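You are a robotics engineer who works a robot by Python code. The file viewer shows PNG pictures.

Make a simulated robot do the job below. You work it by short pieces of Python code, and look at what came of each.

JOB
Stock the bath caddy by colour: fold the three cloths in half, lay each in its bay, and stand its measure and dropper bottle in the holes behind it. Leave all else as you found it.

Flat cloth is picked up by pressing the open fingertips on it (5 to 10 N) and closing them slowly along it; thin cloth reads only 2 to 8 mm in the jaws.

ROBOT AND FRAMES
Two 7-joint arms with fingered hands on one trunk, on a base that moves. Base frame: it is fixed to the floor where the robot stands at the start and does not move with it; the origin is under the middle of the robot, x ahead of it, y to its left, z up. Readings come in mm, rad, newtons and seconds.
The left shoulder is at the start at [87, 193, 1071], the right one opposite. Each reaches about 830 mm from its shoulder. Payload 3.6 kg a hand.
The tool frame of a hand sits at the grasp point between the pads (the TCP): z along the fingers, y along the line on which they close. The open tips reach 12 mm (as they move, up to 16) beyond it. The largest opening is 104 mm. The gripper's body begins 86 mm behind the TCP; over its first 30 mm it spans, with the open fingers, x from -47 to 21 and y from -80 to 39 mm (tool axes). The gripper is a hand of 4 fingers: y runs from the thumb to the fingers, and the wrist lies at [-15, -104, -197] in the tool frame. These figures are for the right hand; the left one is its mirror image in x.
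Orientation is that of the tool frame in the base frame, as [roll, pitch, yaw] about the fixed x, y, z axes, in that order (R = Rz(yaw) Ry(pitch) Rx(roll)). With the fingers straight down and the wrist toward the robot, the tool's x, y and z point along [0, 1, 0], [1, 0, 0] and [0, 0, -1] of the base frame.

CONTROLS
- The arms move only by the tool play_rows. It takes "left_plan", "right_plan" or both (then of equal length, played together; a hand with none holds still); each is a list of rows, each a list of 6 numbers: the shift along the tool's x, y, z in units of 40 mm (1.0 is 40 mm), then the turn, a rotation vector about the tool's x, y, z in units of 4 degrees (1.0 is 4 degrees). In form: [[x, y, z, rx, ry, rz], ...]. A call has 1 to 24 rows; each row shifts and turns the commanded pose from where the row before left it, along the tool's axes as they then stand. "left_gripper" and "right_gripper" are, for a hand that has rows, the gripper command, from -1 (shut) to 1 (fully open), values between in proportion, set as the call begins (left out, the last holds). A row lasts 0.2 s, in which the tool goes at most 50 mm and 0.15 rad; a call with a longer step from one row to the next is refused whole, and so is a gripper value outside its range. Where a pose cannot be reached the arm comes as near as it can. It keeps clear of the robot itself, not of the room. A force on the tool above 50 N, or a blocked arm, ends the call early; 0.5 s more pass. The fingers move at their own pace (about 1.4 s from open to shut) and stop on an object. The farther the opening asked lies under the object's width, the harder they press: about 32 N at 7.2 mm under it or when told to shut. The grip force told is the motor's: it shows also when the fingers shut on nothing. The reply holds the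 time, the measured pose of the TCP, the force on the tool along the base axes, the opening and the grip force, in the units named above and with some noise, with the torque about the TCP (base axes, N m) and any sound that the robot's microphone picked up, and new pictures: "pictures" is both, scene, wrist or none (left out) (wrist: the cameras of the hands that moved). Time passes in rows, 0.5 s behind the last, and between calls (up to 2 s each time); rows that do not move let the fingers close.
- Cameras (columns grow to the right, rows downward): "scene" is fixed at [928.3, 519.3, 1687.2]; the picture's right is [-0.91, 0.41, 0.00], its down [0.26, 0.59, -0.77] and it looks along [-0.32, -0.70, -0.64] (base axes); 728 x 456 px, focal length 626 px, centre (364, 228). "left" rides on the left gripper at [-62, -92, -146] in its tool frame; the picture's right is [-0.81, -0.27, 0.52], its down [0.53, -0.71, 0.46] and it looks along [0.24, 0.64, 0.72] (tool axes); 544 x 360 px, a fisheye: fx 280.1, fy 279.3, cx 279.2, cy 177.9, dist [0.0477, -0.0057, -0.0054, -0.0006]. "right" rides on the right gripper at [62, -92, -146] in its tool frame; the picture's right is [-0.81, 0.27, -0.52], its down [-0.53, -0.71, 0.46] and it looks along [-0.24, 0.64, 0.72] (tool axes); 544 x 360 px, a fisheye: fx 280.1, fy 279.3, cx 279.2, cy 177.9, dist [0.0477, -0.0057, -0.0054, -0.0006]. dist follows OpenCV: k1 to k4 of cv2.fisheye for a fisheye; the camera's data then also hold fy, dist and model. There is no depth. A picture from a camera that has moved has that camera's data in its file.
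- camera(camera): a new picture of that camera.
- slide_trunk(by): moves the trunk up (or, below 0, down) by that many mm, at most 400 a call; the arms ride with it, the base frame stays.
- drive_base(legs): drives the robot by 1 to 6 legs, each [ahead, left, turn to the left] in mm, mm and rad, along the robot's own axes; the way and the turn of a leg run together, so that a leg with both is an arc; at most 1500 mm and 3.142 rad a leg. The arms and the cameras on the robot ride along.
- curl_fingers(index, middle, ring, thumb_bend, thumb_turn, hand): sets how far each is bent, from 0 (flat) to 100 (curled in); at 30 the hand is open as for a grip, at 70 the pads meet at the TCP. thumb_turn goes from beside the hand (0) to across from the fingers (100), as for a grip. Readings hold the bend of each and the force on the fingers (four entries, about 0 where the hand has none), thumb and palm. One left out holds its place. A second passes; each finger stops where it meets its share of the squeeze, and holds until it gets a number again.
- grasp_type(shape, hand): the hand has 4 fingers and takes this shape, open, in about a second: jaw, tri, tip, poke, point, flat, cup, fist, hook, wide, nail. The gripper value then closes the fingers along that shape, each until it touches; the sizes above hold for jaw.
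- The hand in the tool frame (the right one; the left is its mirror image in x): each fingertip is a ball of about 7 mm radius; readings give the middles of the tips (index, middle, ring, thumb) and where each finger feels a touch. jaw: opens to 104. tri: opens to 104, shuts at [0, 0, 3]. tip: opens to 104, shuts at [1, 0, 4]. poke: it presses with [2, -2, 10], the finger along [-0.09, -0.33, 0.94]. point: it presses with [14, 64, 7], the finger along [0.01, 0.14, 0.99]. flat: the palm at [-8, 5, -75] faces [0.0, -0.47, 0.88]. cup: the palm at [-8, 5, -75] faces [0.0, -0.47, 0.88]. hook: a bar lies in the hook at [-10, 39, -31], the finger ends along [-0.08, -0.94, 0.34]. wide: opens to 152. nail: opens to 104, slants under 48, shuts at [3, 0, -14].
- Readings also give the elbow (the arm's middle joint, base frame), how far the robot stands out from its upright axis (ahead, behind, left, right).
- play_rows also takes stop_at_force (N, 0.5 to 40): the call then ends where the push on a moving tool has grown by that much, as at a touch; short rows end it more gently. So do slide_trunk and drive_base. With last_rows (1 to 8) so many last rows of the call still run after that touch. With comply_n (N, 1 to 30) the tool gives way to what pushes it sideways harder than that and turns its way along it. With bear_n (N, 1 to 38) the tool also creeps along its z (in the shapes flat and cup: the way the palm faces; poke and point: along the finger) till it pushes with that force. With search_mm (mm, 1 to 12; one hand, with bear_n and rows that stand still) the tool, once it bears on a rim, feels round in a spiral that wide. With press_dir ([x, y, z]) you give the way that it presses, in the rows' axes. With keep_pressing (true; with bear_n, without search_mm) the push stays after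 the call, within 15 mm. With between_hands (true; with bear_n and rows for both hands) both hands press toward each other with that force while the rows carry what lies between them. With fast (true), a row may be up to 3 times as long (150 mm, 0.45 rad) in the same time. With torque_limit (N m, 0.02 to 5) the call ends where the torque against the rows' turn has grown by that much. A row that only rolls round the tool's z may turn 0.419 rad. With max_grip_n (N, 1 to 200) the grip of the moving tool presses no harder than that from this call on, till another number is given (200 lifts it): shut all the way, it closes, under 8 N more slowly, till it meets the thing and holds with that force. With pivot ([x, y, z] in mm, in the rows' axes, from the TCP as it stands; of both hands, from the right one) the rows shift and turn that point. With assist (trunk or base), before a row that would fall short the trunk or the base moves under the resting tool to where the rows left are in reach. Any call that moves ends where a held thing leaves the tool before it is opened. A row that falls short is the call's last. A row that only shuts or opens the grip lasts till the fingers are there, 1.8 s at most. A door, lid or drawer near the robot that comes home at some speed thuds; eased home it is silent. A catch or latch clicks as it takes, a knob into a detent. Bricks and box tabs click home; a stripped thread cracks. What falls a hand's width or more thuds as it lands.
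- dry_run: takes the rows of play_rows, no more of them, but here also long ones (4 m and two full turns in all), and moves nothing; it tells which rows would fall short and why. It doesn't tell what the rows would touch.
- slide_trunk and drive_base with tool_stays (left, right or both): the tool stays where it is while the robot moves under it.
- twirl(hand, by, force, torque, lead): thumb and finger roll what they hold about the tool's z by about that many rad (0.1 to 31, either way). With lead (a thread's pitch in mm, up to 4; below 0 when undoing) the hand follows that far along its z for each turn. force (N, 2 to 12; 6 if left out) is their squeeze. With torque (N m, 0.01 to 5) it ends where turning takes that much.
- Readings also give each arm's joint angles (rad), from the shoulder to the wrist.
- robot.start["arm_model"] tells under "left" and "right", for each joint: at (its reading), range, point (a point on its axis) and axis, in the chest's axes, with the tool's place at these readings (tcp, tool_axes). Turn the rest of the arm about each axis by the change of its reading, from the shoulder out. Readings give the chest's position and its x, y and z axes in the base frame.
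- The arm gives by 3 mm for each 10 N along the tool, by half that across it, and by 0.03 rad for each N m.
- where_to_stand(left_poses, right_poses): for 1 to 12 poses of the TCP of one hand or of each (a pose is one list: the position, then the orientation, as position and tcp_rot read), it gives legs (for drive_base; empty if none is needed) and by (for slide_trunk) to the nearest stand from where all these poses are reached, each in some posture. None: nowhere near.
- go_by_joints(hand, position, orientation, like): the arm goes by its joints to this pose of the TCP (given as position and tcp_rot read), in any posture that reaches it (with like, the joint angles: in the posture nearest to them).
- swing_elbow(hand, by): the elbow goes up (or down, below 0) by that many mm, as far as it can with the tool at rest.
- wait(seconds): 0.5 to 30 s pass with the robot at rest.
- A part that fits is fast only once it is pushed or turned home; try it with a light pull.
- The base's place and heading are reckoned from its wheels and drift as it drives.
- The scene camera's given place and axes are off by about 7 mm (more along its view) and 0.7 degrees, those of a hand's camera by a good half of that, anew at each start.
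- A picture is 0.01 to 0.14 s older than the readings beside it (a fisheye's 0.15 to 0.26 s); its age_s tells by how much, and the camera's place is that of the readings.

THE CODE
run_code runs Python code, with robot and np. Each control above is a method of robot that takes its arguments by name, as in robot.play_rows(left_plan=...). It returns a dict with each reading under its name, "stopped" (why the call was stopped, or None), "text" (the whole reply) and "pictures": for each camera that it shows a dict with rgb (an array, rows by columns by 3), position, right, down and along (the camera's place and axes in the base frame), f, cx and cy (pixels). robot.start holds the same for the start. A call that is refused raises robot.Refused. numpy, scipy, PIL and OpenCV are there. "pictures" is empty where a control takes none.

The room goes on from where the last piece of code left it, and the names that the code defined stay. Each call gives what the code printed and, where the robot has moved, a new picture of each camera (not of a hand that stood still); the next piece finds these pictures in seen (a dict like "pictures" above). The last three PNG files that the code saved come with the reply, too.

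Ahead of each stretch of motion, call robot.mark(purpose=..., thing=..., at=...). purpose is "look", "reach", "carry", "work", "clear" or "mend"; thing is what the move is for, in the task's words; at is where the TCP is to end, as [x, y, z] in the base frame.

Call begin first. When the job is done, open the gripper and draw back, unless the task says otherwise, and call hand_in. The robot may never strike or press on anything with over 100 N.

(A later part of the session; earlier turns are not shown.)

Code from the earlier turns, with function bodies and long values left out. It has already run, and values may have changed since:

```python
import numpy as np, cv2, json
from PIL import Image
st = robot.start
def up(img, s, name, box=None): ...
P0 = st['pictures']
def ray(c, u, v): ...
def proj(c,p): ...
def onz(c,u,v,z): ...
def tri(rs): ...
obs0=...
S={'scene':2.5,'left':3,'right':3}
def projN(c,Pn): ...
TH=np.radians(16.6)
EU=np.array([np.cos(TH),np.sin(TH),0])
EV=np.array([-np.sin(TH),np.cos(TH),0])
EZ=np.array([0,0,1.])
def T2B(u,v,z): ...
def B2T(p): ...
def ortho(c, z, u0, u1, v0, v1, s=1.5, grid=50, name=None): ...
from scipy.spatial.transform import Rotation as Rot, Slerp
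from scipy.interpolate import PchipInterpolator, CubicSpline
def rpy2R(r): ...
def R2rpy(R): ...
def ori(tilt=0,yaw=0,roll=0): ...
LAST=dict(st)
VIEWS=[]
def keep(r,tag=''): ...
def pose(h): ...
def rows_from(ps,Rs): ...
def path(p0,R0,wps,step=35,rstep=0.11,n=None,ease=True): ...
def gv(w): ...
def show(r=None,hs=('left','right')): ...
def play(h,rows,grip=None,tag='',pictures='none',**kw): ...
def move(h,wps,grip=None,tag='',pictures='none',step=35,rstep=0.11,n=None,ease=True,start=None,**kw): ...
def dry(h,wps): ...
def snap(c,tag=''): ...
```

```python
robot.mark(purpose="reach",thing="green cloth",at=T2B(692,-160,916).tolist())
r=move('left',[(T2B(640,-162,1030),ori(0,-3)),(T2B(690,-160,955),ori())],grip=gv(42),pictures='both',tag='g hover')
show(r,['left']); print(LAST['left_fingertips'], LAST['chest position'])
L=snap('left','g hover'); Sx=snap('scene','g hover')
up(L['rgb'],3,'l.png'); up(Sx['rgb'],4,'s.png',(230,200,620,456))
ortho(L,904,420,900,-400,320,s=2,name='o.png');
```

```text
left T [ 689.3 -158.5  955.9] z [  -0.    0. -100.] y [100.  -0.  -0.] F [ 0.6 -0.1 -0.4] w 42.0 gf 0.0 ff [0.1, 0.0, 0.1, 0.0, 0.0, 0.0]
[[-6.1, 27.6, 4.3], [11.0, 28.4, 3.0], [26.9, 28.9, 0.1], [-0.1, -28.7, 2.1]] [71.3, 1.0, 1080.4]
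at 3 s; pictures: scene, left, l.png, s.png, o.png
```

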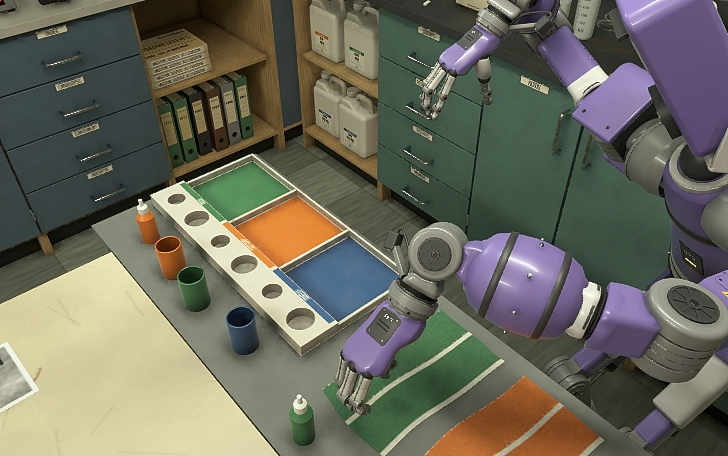

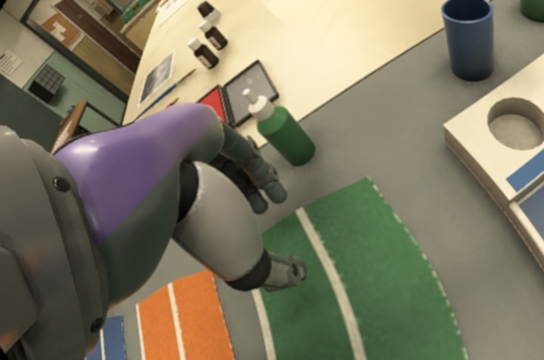

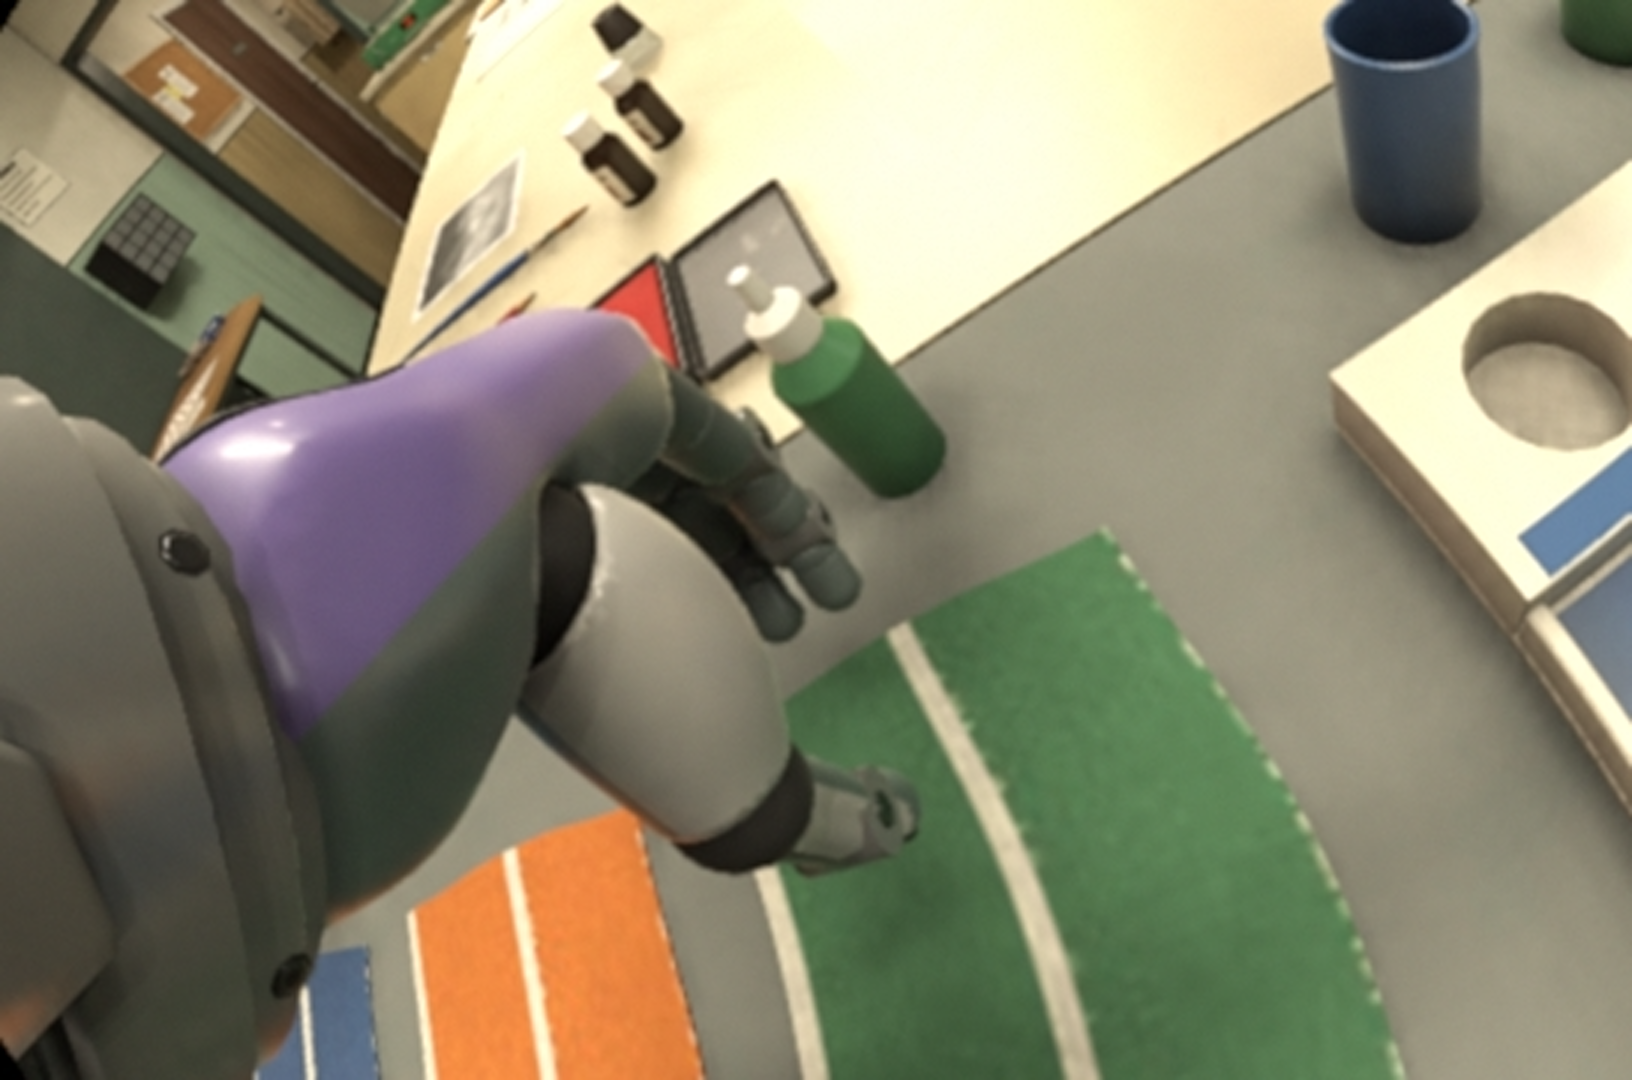

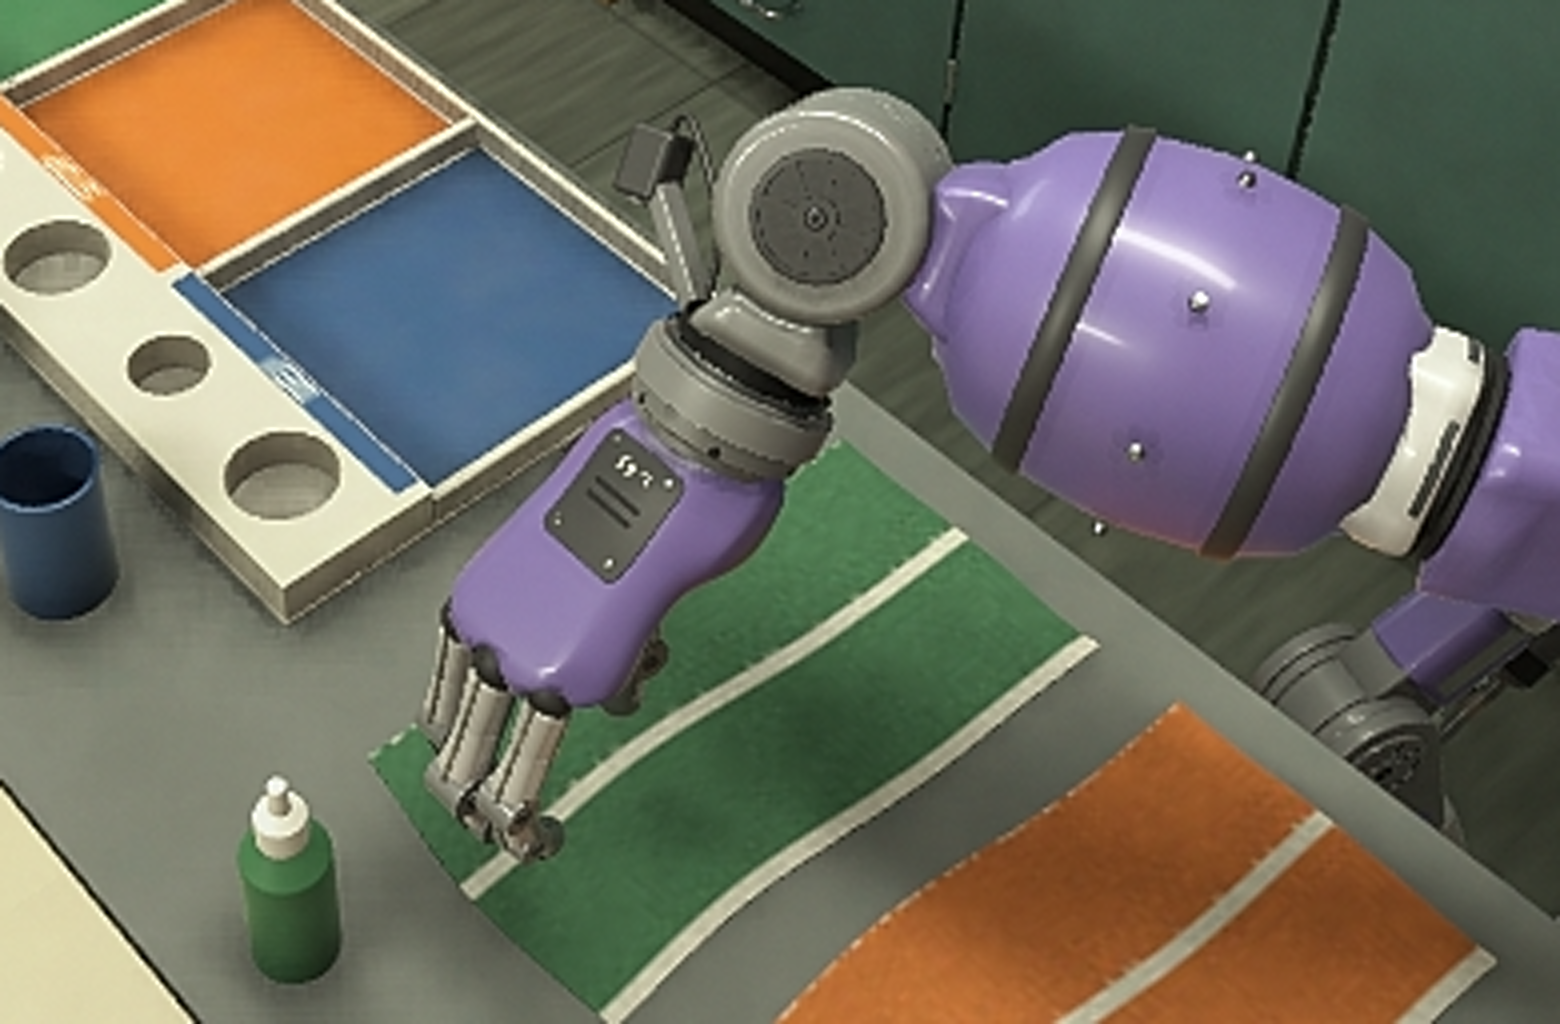

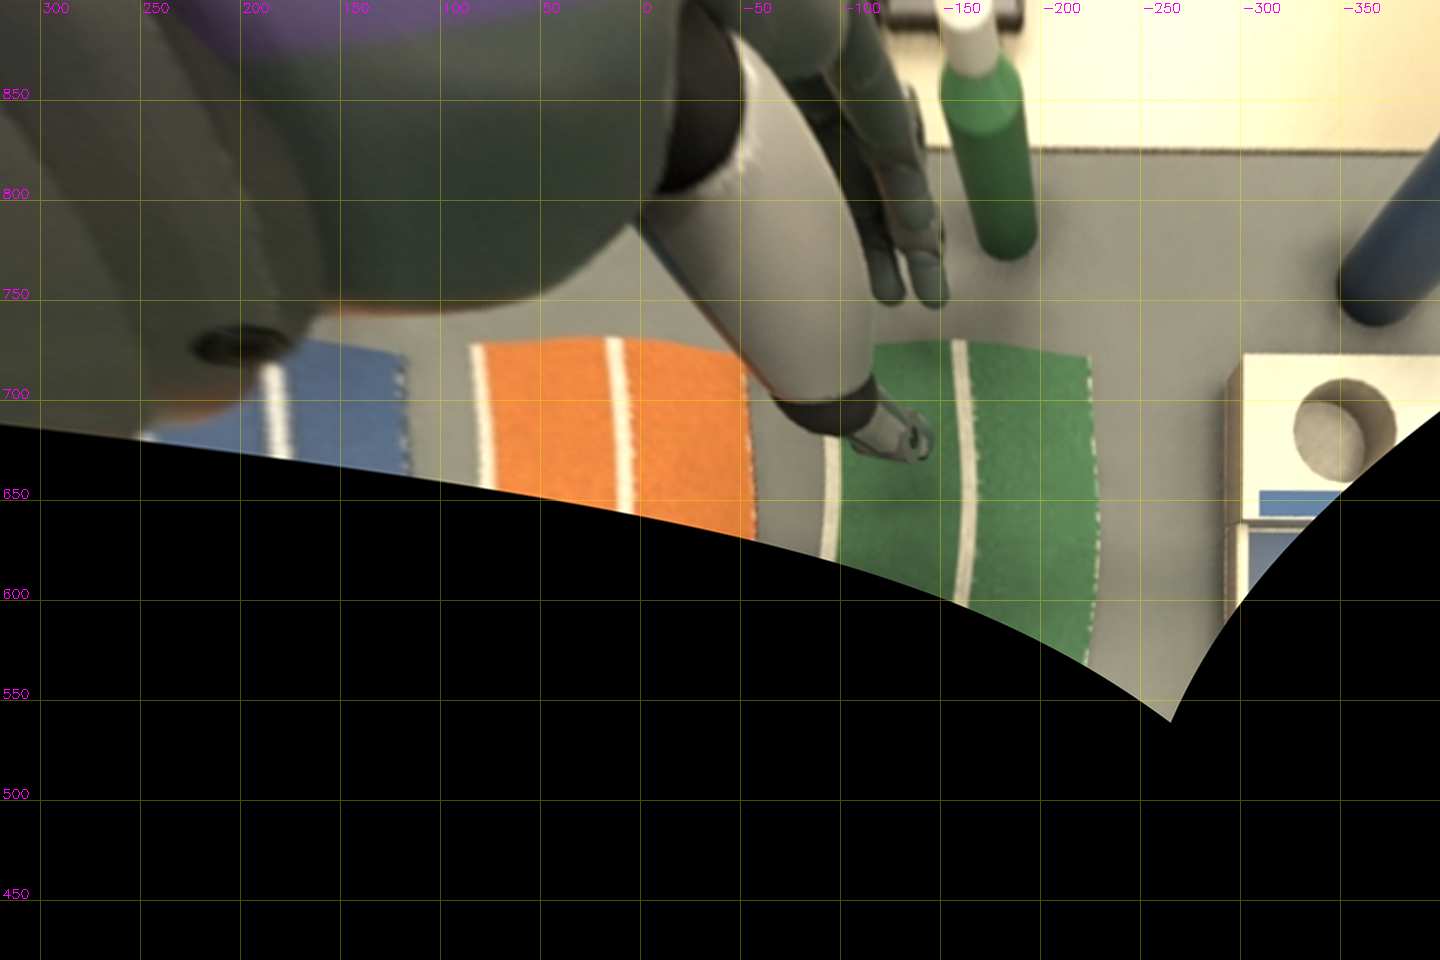

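```python
def overlay(V,pts,s=4,box=None,name='a.png',rad=None):
    im=V['rgb'] if box is None else V['rgb'][box[1]:box[3],box[0]:box[2]]
    im=np.ascontiguousarray(cv2.resize(im,None,fx=s,fy=s,interpolation=cv2.INTER_CUBIC))
    o=np.zeros(2) if box is None else np.array(box[:2])
    for p in pts:
        q=(proj(V,p)-o)*s
        cv2.drawMarker(im,(int(q[0]),int(q[1])),(255,0,255),cv2.MARKER_CROSS,10,1)
        if rad: cv2.circle(im,(int(q[0]),int(q[1])),int(rad/np.linalg.norm(p-V['position'])*V['f']*s),(255,255,0),1)
    Image.fromarray(im).save(name)
tips=[L['tcp']+L['R']@t for t in L['tips']]
overlay(L,tips,8,(220,140,340,300),rad=7)
print([proj(L,t) for t in tips])
print(L['R'].T@(L['position']-L['tcp']))
for a,b in [((1104,528),(847,441))]:
    print(B2T(tri([ray(L,a[0]/3,a[1]/3),ray(P0['left'],b[0]/3,b[1]/3)])[0]))
print(B2T(tri([ray(L,1332/3,374/3),ray(P0['left'],920/3,343/3)])[0]))
print(B2T(tri([ray(L,410/3,914/3),ray(P0['left'],518/3,770/3)])[0]))
```

```text
[array([279.9, 195.1]), array([259.6, 205.6]), array([240.4, 214.3]), array([295.6, 268.4])]
[ -61.2  -92.5 -146.1]
[ 722.8 -226.4  901.5]
[ 710.5 -296.1  924.7]
[725.1  77.8 907.4]
at 3 s; pictures: a.png
```

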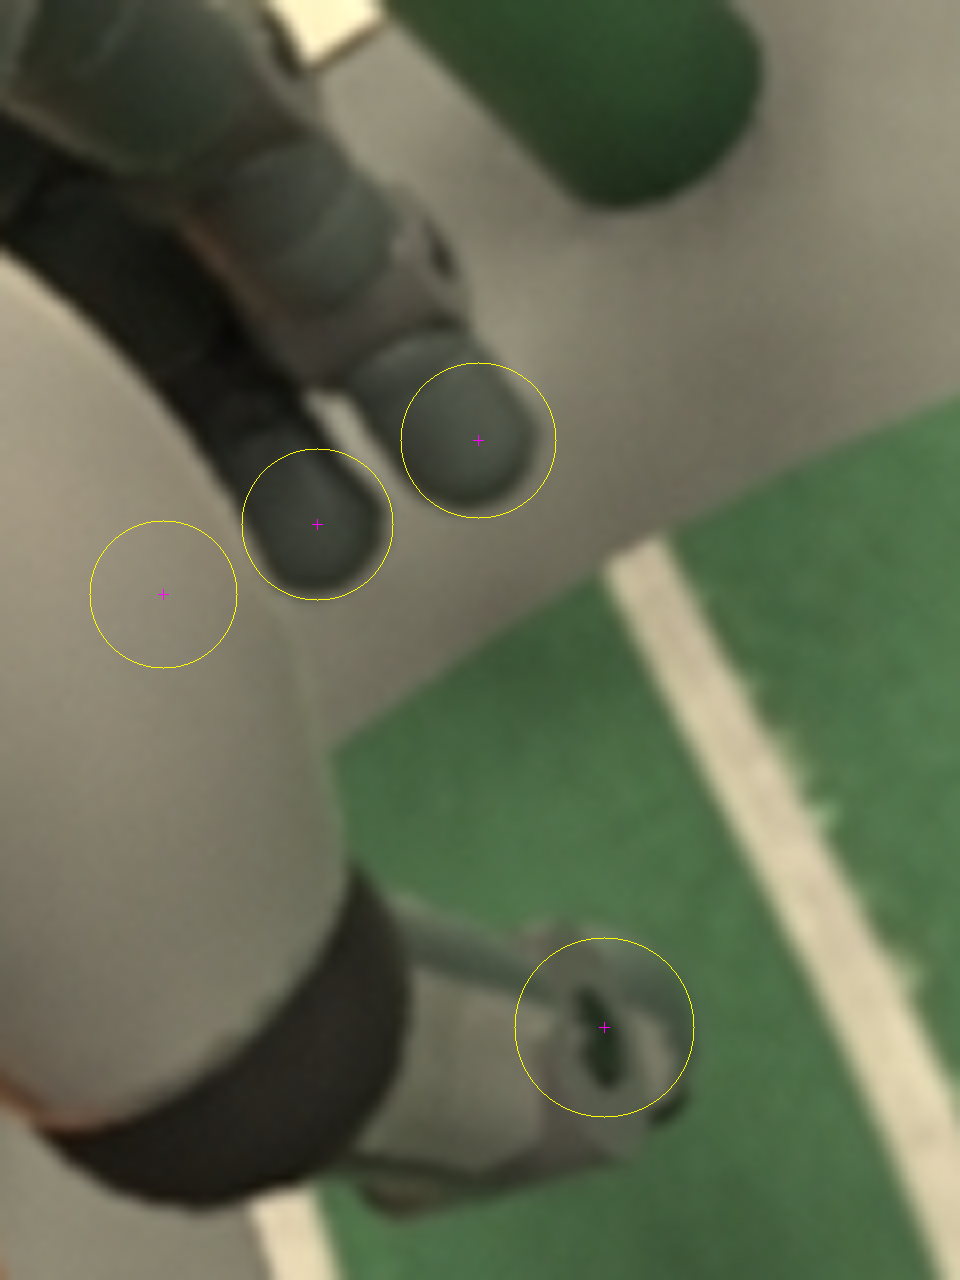

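```python
r=move('left',[(T2B(693,-159,926),ori())],step=20,ease=False)
r=move('left',[(T2B(693,-159,905),ori())],step=4,ease=False,stop_at_force=4,pictures='wrist',tag='g touch')
show(r,['left']); print(r['text'])
```

```text
STOPPED: stopped in row 5 (left hand): the force on the tool changed by as much as was asked; the commanded pose now lies on the row's line, as far along as the tool got
left T [ 691.9 -158.6  912.8] z [   1.   -0. -100.] y [100.   0.   1.] F [-0.3 -0.4  0.7] w 42.5 gf 0.1 ff [0.0, 0.1, 0.0, 0.0, 0.0, 0.0]
clock: 5.2
left_position: [708.4, 45.7, 912.8]
left_tcp_rot: [3.136, 0.002, 1.861]
left_force: [-0.2, -0.5, 0.7]
left_torque: [0.02, 0.02, -0.01]
left_grip_width: 42.5
left_grip_force: 0.1
left_shape: jaw
left_bend: [54.0, 54.0, 53.0, 54.0, 100.0]
left_finger forces: [0.0, 0.1, 0.0, 0.0, 0.0, 0.0]
left_fingertips: [[-6.1, 27.6, 4.3], [11.0, 28.4, 3.0], [26.9, 28.9, 0.1], [-0.1, -28.7, 2.1]]
left_joint angles: [2.22, 0.22, -1.527, 1.093, 0.99, -1.386, 1.199]
left_elbow: [394.7, 231.1, 1087.4]
right_position: [349.3, -337.6, 1105.5]
right_tcp_rot: [-3.141, -0.001, 1.57]
right_force: [0.0, -0.2, 0.8]
right_torque: [0.01, 0.0, -0.04]
right_grip_width: 103.8
right_grip_force: 0.0
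right_shape: jaw
right_bend: [30.0, 30.0, 30.0, 30.0, 97.0]
right_finger forces: [0.0, 0.1, 0.1, 0.1, 0.0, 0.1]
right_fingertips: [[6.2, 58.0, 2.9], [-11.4, 59.0, 4.7], [-28.2, 59.5, 0.1], [-0.1, -59.5, 2.3]]
right_joint angles: [1.44, 1.81, -0.002, 2.206, -1.265, 1.587, -2.527]
right_elbow: [50.2, -496.7, 1141.1]
left joints allow a turn about the tool's z of: [1.396, -0.698]
trunk travel left (down, up): [-300.0, 236.0]
robot x, y, heading: [-2.9, -1.1, -0.001]
stands out: [770.0, 284.0, 300.0, 570.0]
chest position: [71.3, 1.0, 1080.4]
chest axes: [[0.8265, 0.0, -0.563], [0.0, 1.0, 0.0], [0.563, 0.0, 0.8265]]
stopped in row 5 (left hand): the force on the tool changed by as much as was asked; the commanded pose now lies on the row's line, as far along as the tool got
at 5 s; pictures: scene, left
```

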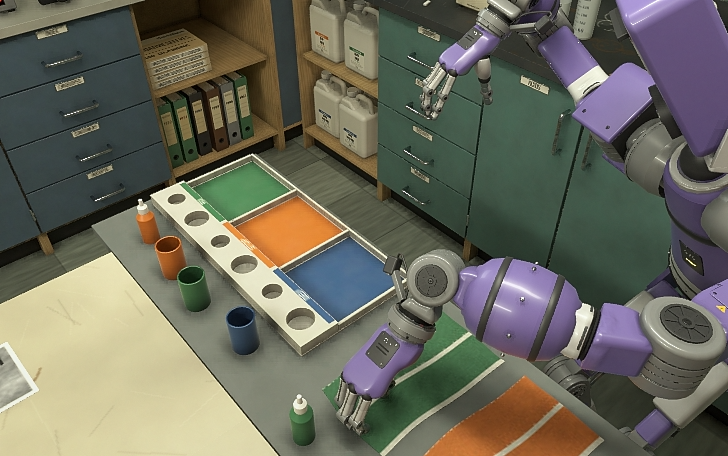

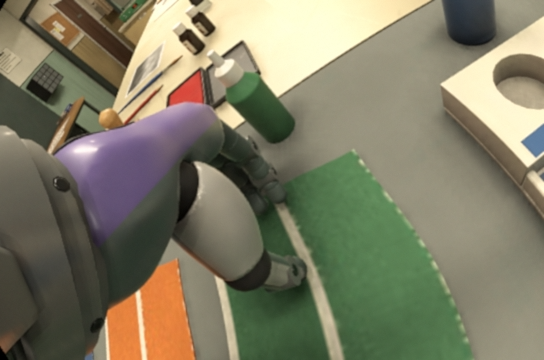

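```python
Z=[0.]*6
r=play('left',[Z]*4,bear_n=8,keep_pressing=True,pictures='wrist',tag='g press')
show(r,['left']); print([ (k,v) for k,v in r.items() if 'left' in k and ('touch' in k or 'tips' in k)])
up(r['pictures']['left']['rgb'],5,'a.png',(180,100,440,360))
```

```text
left T [ 692.1 -158.8  912.9] z [   1.    0. -100.] y [100.   0.   1.] F [0.2 0.5 8.8] w 40.8 gf 0.1 ff [0.0, 0.0, 0.0, 0.1, 0.1, 0.0]
[('left_fingertips', [[-7.0, 27.6, 4.3], [11.1, 27.3, 4.3], [26.9, 28.9, 0.1], [-0.1, -28.7, 2.1]])]
at 6 s; pictures: scene, a.png
```

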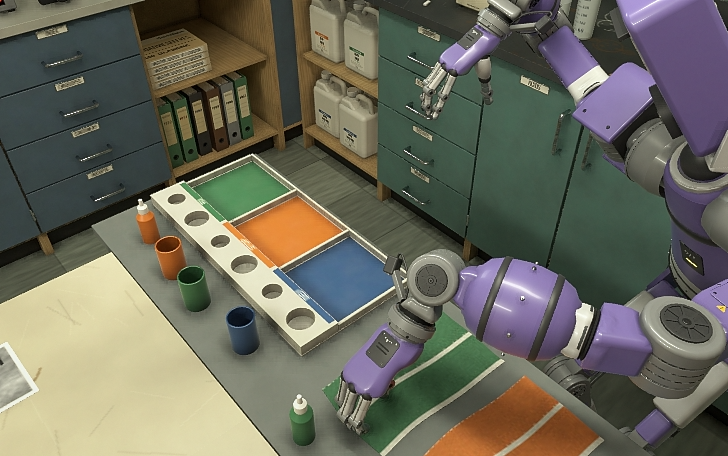

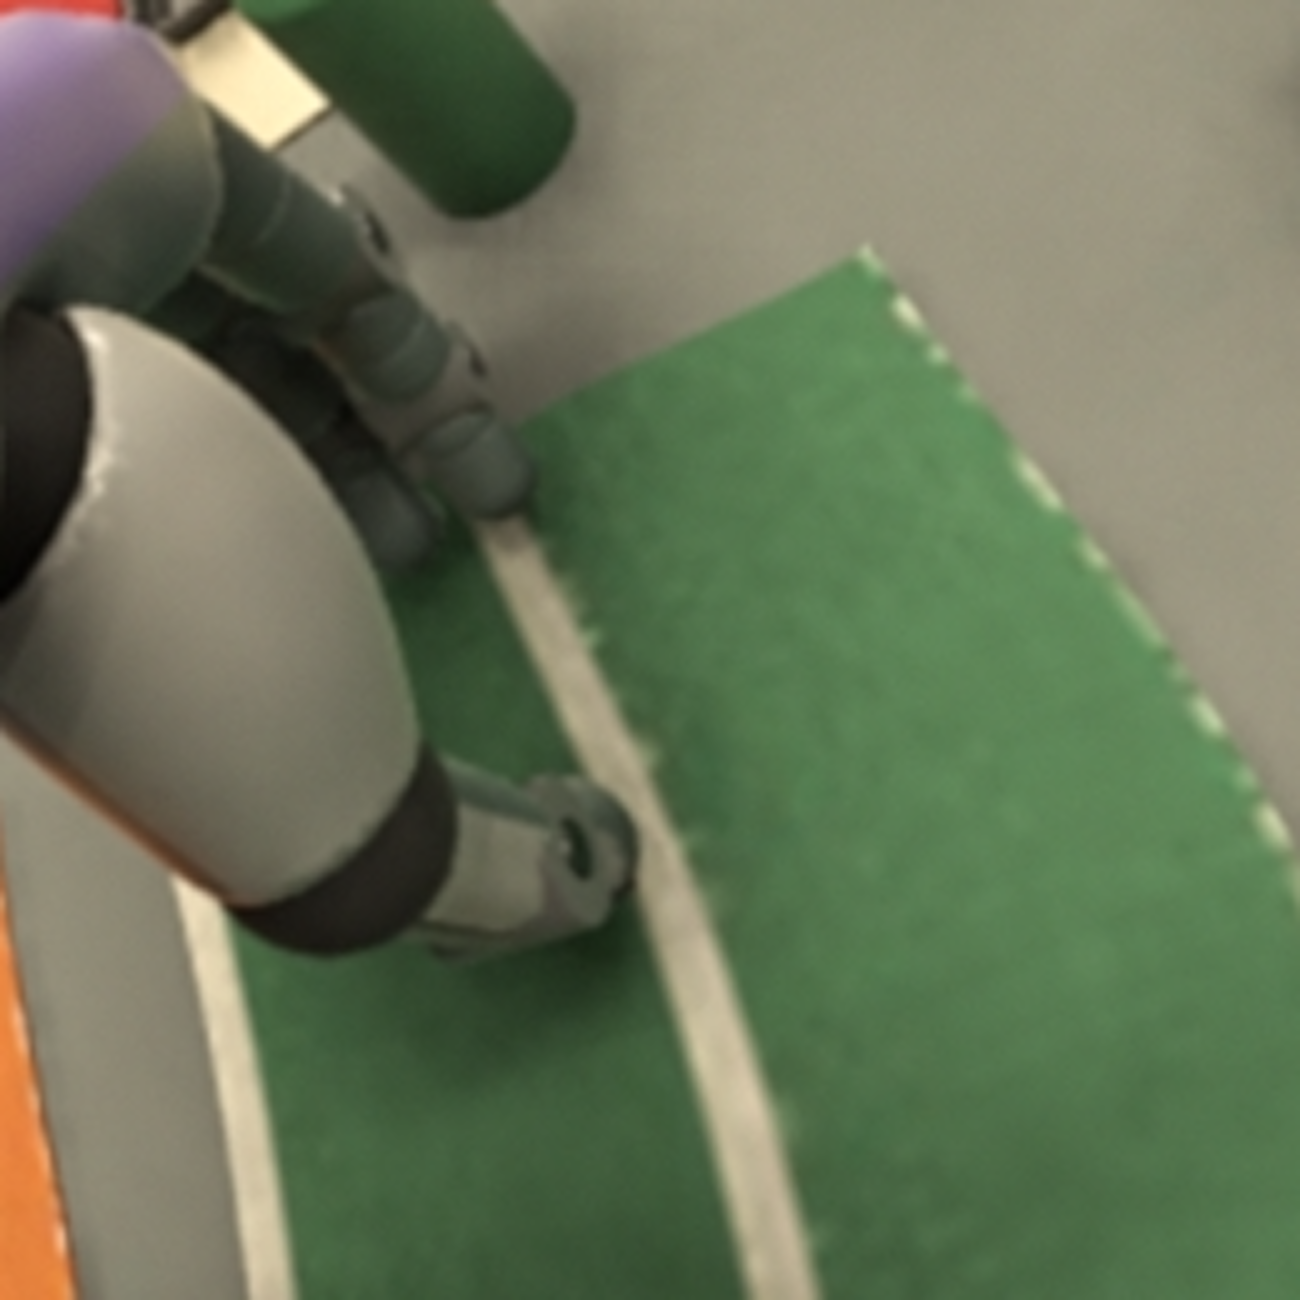

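```python
print(r['text']); print(B2T(np.array(r['left_torque'])*1000))
```

```text
clock: 6.3
left_position: [708.6, 45.5, 912.9]
left_tcp_rot: [3.131, -0.001, 1.861]
left_force: [0.1, 0.5, 8.8]
left_mean force: [-0.17, 0.36, 6.26]
left_still pressing with: 8
left_torque: [0.06, -0.23, -0.01]
left_grip_width: 40.8
left_grip_force: 0.1
left_shape: jaw
left_bend: [54.0, 54.0, 53.0, 53.0, 100.0]
left_finger forces: [0.0, 0.0, 0.0, 0.1, 0.1, 0.0]
left_fingertips: [[-7.0, 27.6, 4.3], [11.1, 27.3, 4.3], [26.9, 28.9, 0.1], [-0.1, -28.7, 2.1]]
left_joint angles: [2.218, 0.218, -1.527, 1.093, 0.983, -1.386, 1.201]
left_elbow: [397.2, 229.8, 1085.6]
right_position: [346.8, -336.6, 1106.9]
right_tcp_rot: [3.141, -0.001, 1.57]
right_force: [-0.7, -0.5, -0.7]
right_mean force: [-0.02, -0.12, -0.04]
right_torque: [-0.03, -0.01, 0.05]
right_grip_width: 103.8
right_grip_force: 0.1
right_shape: jaw
right_bend: [30.0, 30.0, 30.0, 30.0, 97.0]
right_finger forces: [0.0, 0.0, 0.0, 0.0, 0.0, 0.0]
right_fingertips: [[6.2, 58.0, 2.9], [-11.4, 59.0, 4.7], [-28.2, 59.5, 0.1], [-0.1, -59.5, 2.3]]
right_joint angles: [1.44, 1.81, -0.003, 2.208, -1.265, 1.587, -2.525]
right_elbow: [50.2, -496.7, 1141.1]
left joints allow a turn about the tool's z of: [1.396, -0.698]
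trunk travel left (down, up): [-300.0, 236.0]
robot x, y, heading: [-2.9, -1.1, -0.001]
stands out: [769.0, 285.0, 299.0, 570.0]
chest position: [69.3, -1.2, 1081.1]
chest axes: [[0.8268, 0.0, -0.5624], [0.0, 1.0, 0.0], [0.5624, 0.0, 0.8268]]
[  -8.2 -237.6  -10. ]
at 6 s; pictures: none, as the robot has not moved
```

```python
def lever(h):
    F=B2T(np.array(LAST[h+'_force'])); t=B2T(np.array(LAST[h+'_torque'])*1000)
    return 'Fz %.1f  ru %.1f rv %.1f'%(F[2],-t[1]/F[2],t[0]/F[2])
r=play('left',[[0,0,0,-0.25,0,0]]*2+[Z]*2,bear_n=8,keep_pressing=True,pivot=[0,28,11])
show(r,['left']); print(lever('left'), LAST['left_fingertips'])
```

```text
left T [ 692.7 -159.1  913.8] z [   3.    0. -100.] y [100.  -0.   3.] F [-0.2  0.4  9. ] w 41.0 gf 0.1 ff [0.0, 0.1, 0.0, 0.1, 5.3, 0.0]
Fz 9.0  ru -33.3 rv -2.8 [[-6.1, 27.7, 3.4], [11.1, 27.3, 4.3], [26.9, 28.9, 0.1], [-0.5, -28.4, 2.9]]
at 7 s; pictures: scene
```

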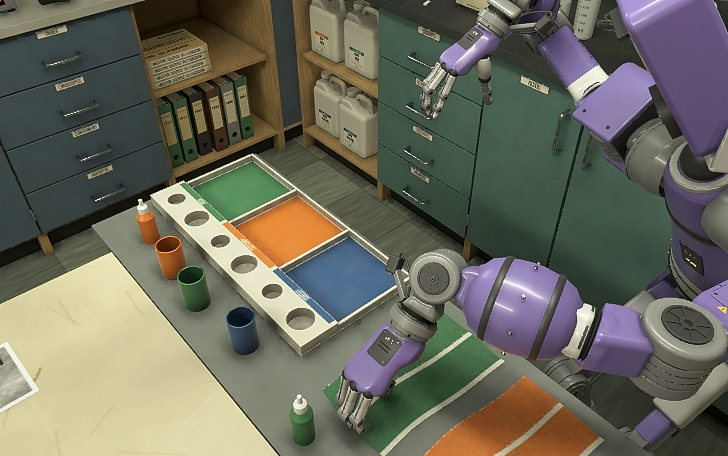

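```python
r=play('left',[[0,0,0,0.35,0,0]]+[Z]*2,bear_n=8,keep_pressing=True,pivot=[0,-30,11])
show(r,['left']); print(lever('left'), LAST['left_fingertips'], LAST['left_tcp_rot'])
```

```text
left T [ 692.6 -158.   913.3] z [   1.   -0. -100.] y [100.  -0.   1.] F [ 0.4 -1.4  8.8] w 40.8 gf 0.1 ff [0.0, 0.1, 0.1, 0.1, 3.7, 0.0]
Fz 8.8  ru -29.1 rv -2.0 [[-6.1, 27.7, 3.4], [10.9, 27.3, 2.0], [26.9, 28.9, 0.1], [0.3, -28.3, 4.2]] [3.128, 0.003, 1.859]
at 8 s; pictures: scene
```

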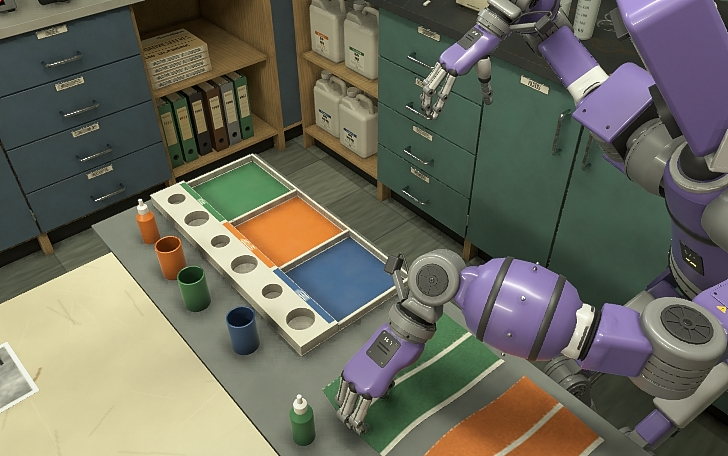

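```python
r=play('left',[[0,0,0,0.12,0,0],Z],grip=gv(30),bear_n=8,keep_pressing=True)
show(r,['left']); print(lever('left'))
r=play('left',[Z]*2,grip=gv(18),bear_n=8,keep_pressing=True,pictures='wrist',tag='g half')
show(r,['left']); print(lever('left'))
up(r['pictures']['left']['rgb'],5,'a.png',(180,100,440,360))
```

```text
left T [ 693.2 -158.1  908.8] z [   1.    0. -100.] y [100.  -0.   1.] F [-0.8 -1.   3.9] w 25.5 gf 0.1 ff [0.1, 0.0, 0.0, 0.0, 0.0, 0.1]
Fz 3.9  ru 3.4 rv -6.4
left T [ 690.8 -159.3  909.5] z [   1.    0. -100.] y [100.  -0.   1.] F [-0.2 -0.   5.3] w 16.4 gf 9.4 ff [0.1, 0.0, 0.1, 0.0, 0.1, 0.0]
Fz 5.3  ru 6.2 rv -5.8
at 11 s; pictures: scene, left, a.png
```

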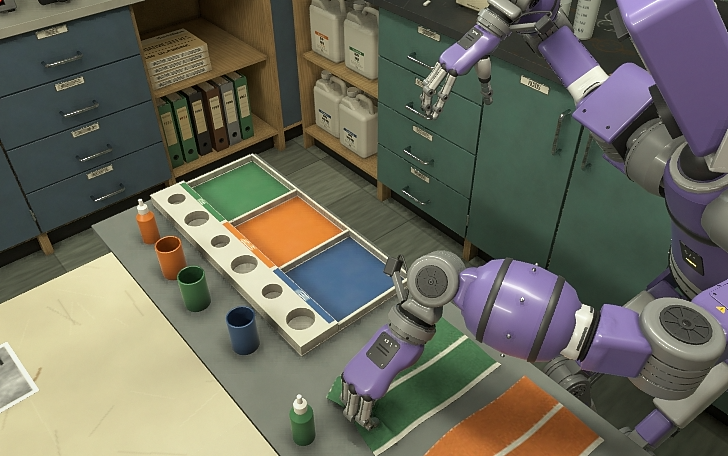

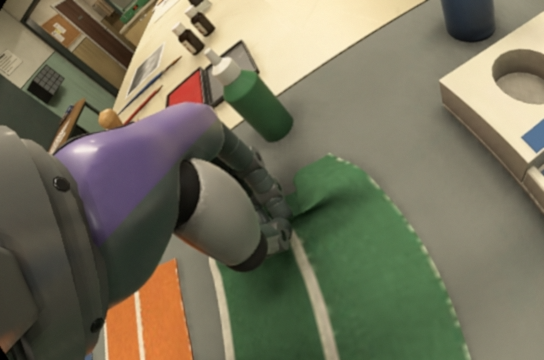

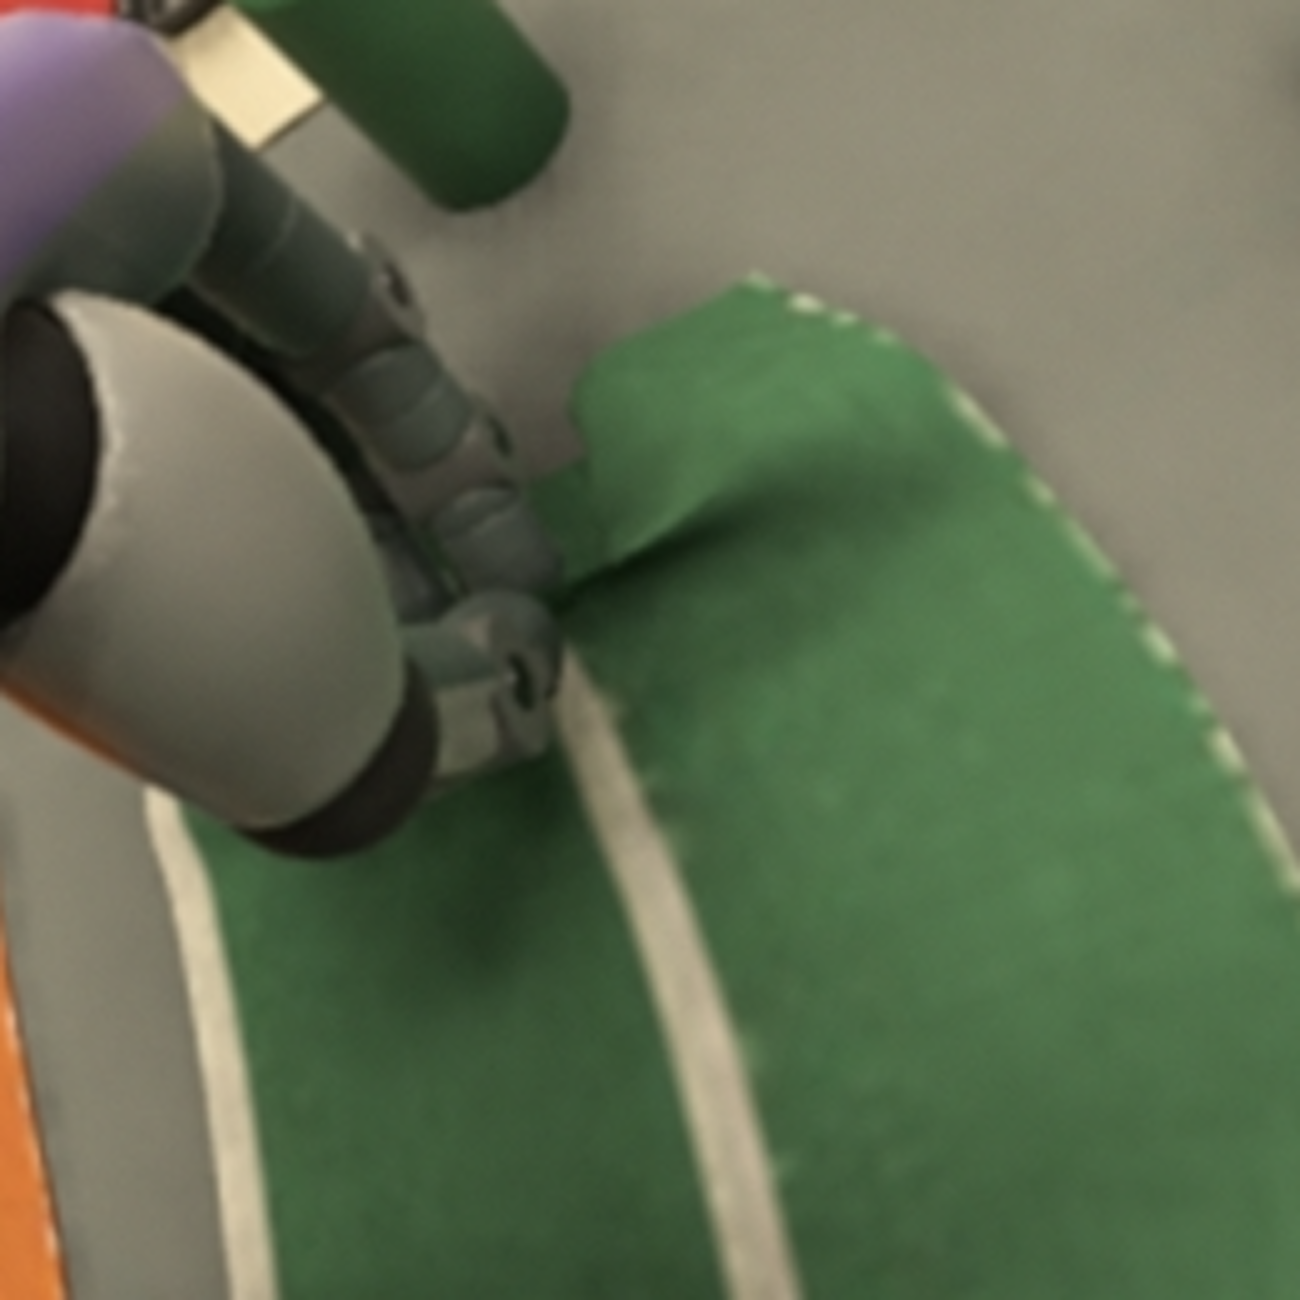

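```python
print(LAST['left_fingertips'])
r=play('left',[Z]*4,grip=-1,bear_n=6,pictures='wrist',tag='g shut')
show(r,['left']); print(lever('left'),LAST['left_fingertips'])
up(r['pictures']['left']['rgb'],5,'a.png',(180,100,440,360))
Sx=snap('scene'); up(Sx['rgb'],6,'s.png',(280,290,520,456))
```

```text
[[-6.3, 9.7, 1.1], [11.5, 10.6, 1.4], [27.1, 14.0, 0.1], [-1.2, -1.7, -2.4]]
left T [ 692.  -159.3  910.9] z [   1.    0. -100.] y [100.  -0.   1.] F [-1.  2.  7.] w 2.9 gf 31.8 ff [0.0, 0.0, 0.1, 0.0, 0.0, 0.1]
Fz 7.0  ru 4.4 rv -10.3 [[-6.1, 9.1, 3.5], [11.0, 6.4, 1.9], [27.1, 5.2, -0.9], [0.7, -1.4, 1.0]]
at 13 s; pictures: scene, left, a.png, s.png
```

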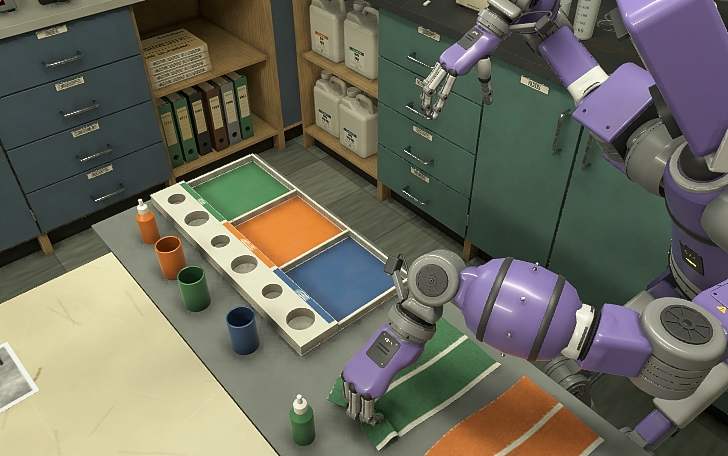

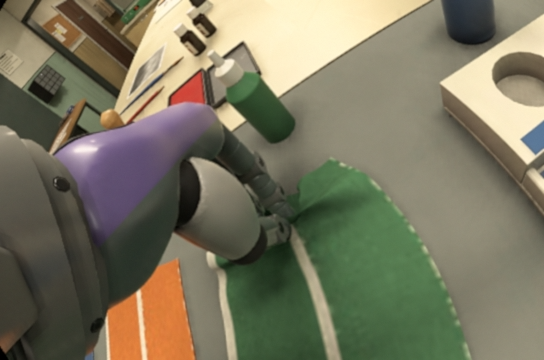

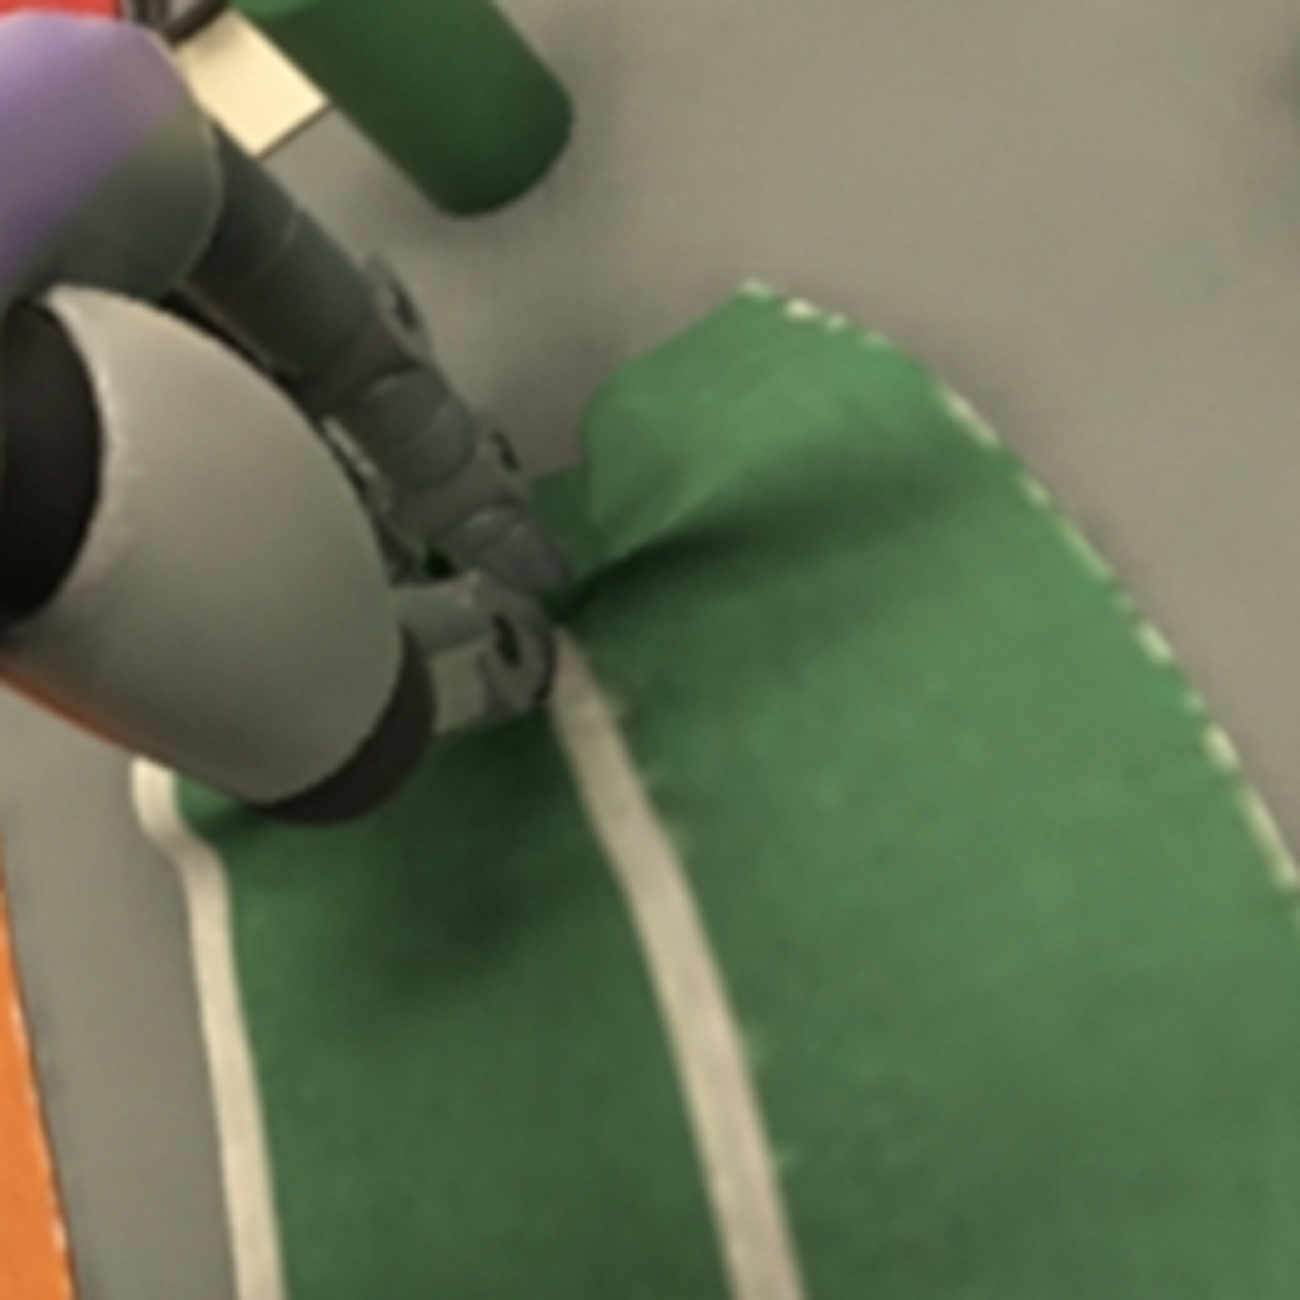

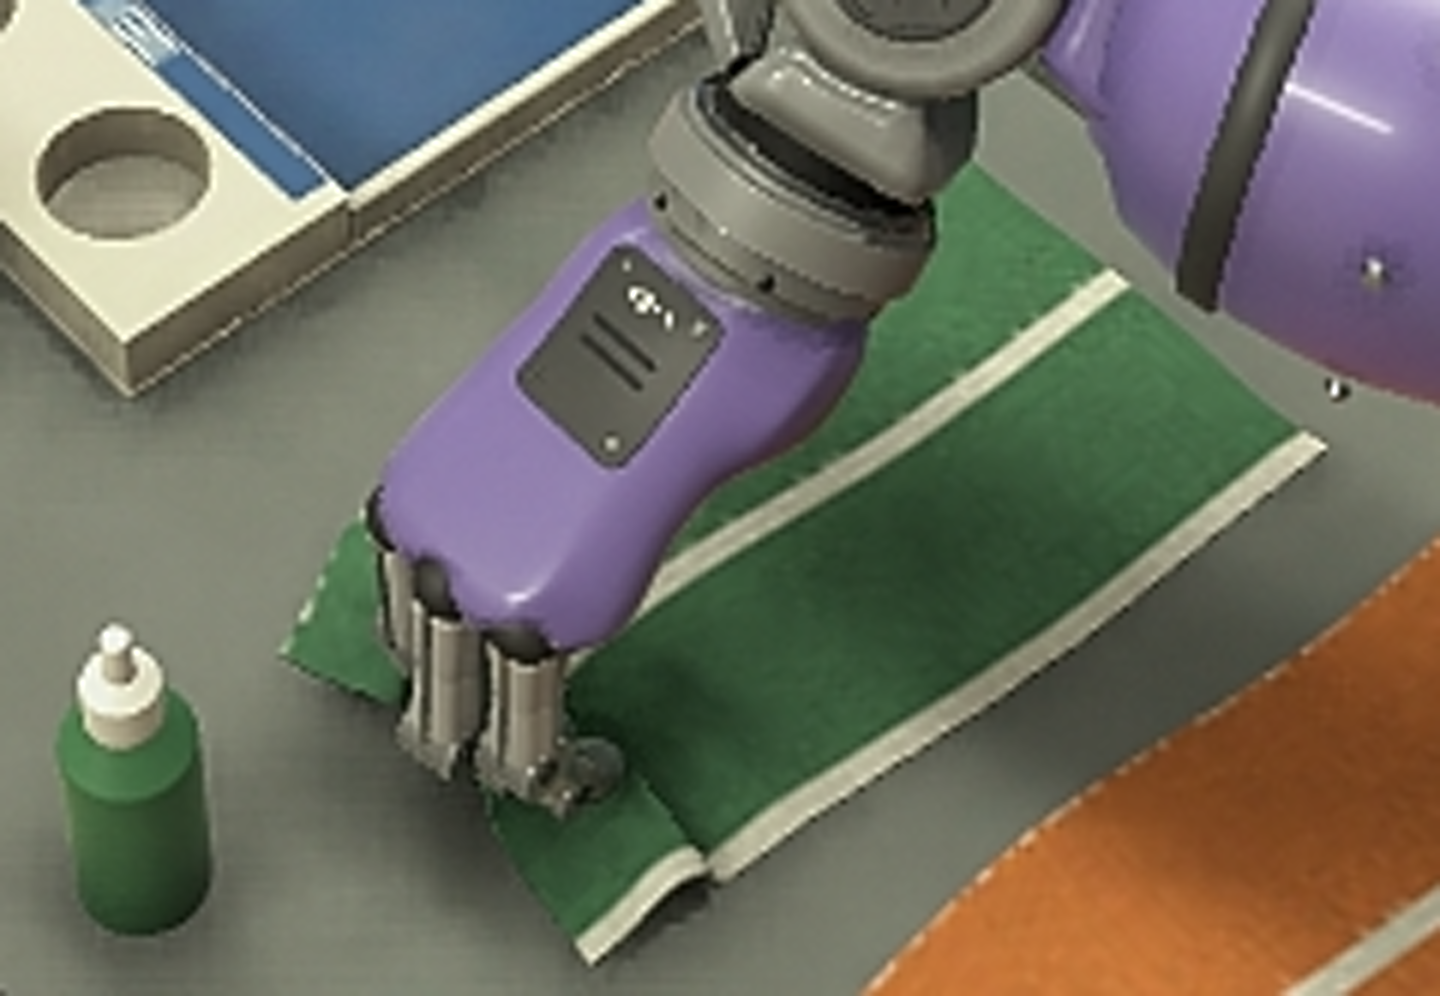

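```python
robot.mark(purpose="work",thing="green cloth",at=T2B(515,-153,925).tolist())
r=move('left',[(T2B(680,-159,940),ori(1)),(T2B(645,-157,975),ori(5)),(T2B(600,-155,988),ori(10))],step=18,pictures='both',tag='g top')
show(r,['left'])
L=snap('left'); Sx=snap('scene'); Rr=snap('right')
up(L['rgb'],3,'l.png'); up(Sx['rgb'],6,'s.png',(280,270,540,456)); up(Rr['rgb'],6,'r.png',(0,0,220,140))
```

```text
left T [ 600.9 -153.2  986.6] z [ 17.  -0. -99.] y [99.  1. 17.] F [-0.5  0.2  0. ] w 1.4 gf 31.9 ff [0.0, 0.1, 0.1, 0.0, 0.0, 0.0]
at 16 s; pictures: scene, left, l.png, s.png, r.png
```

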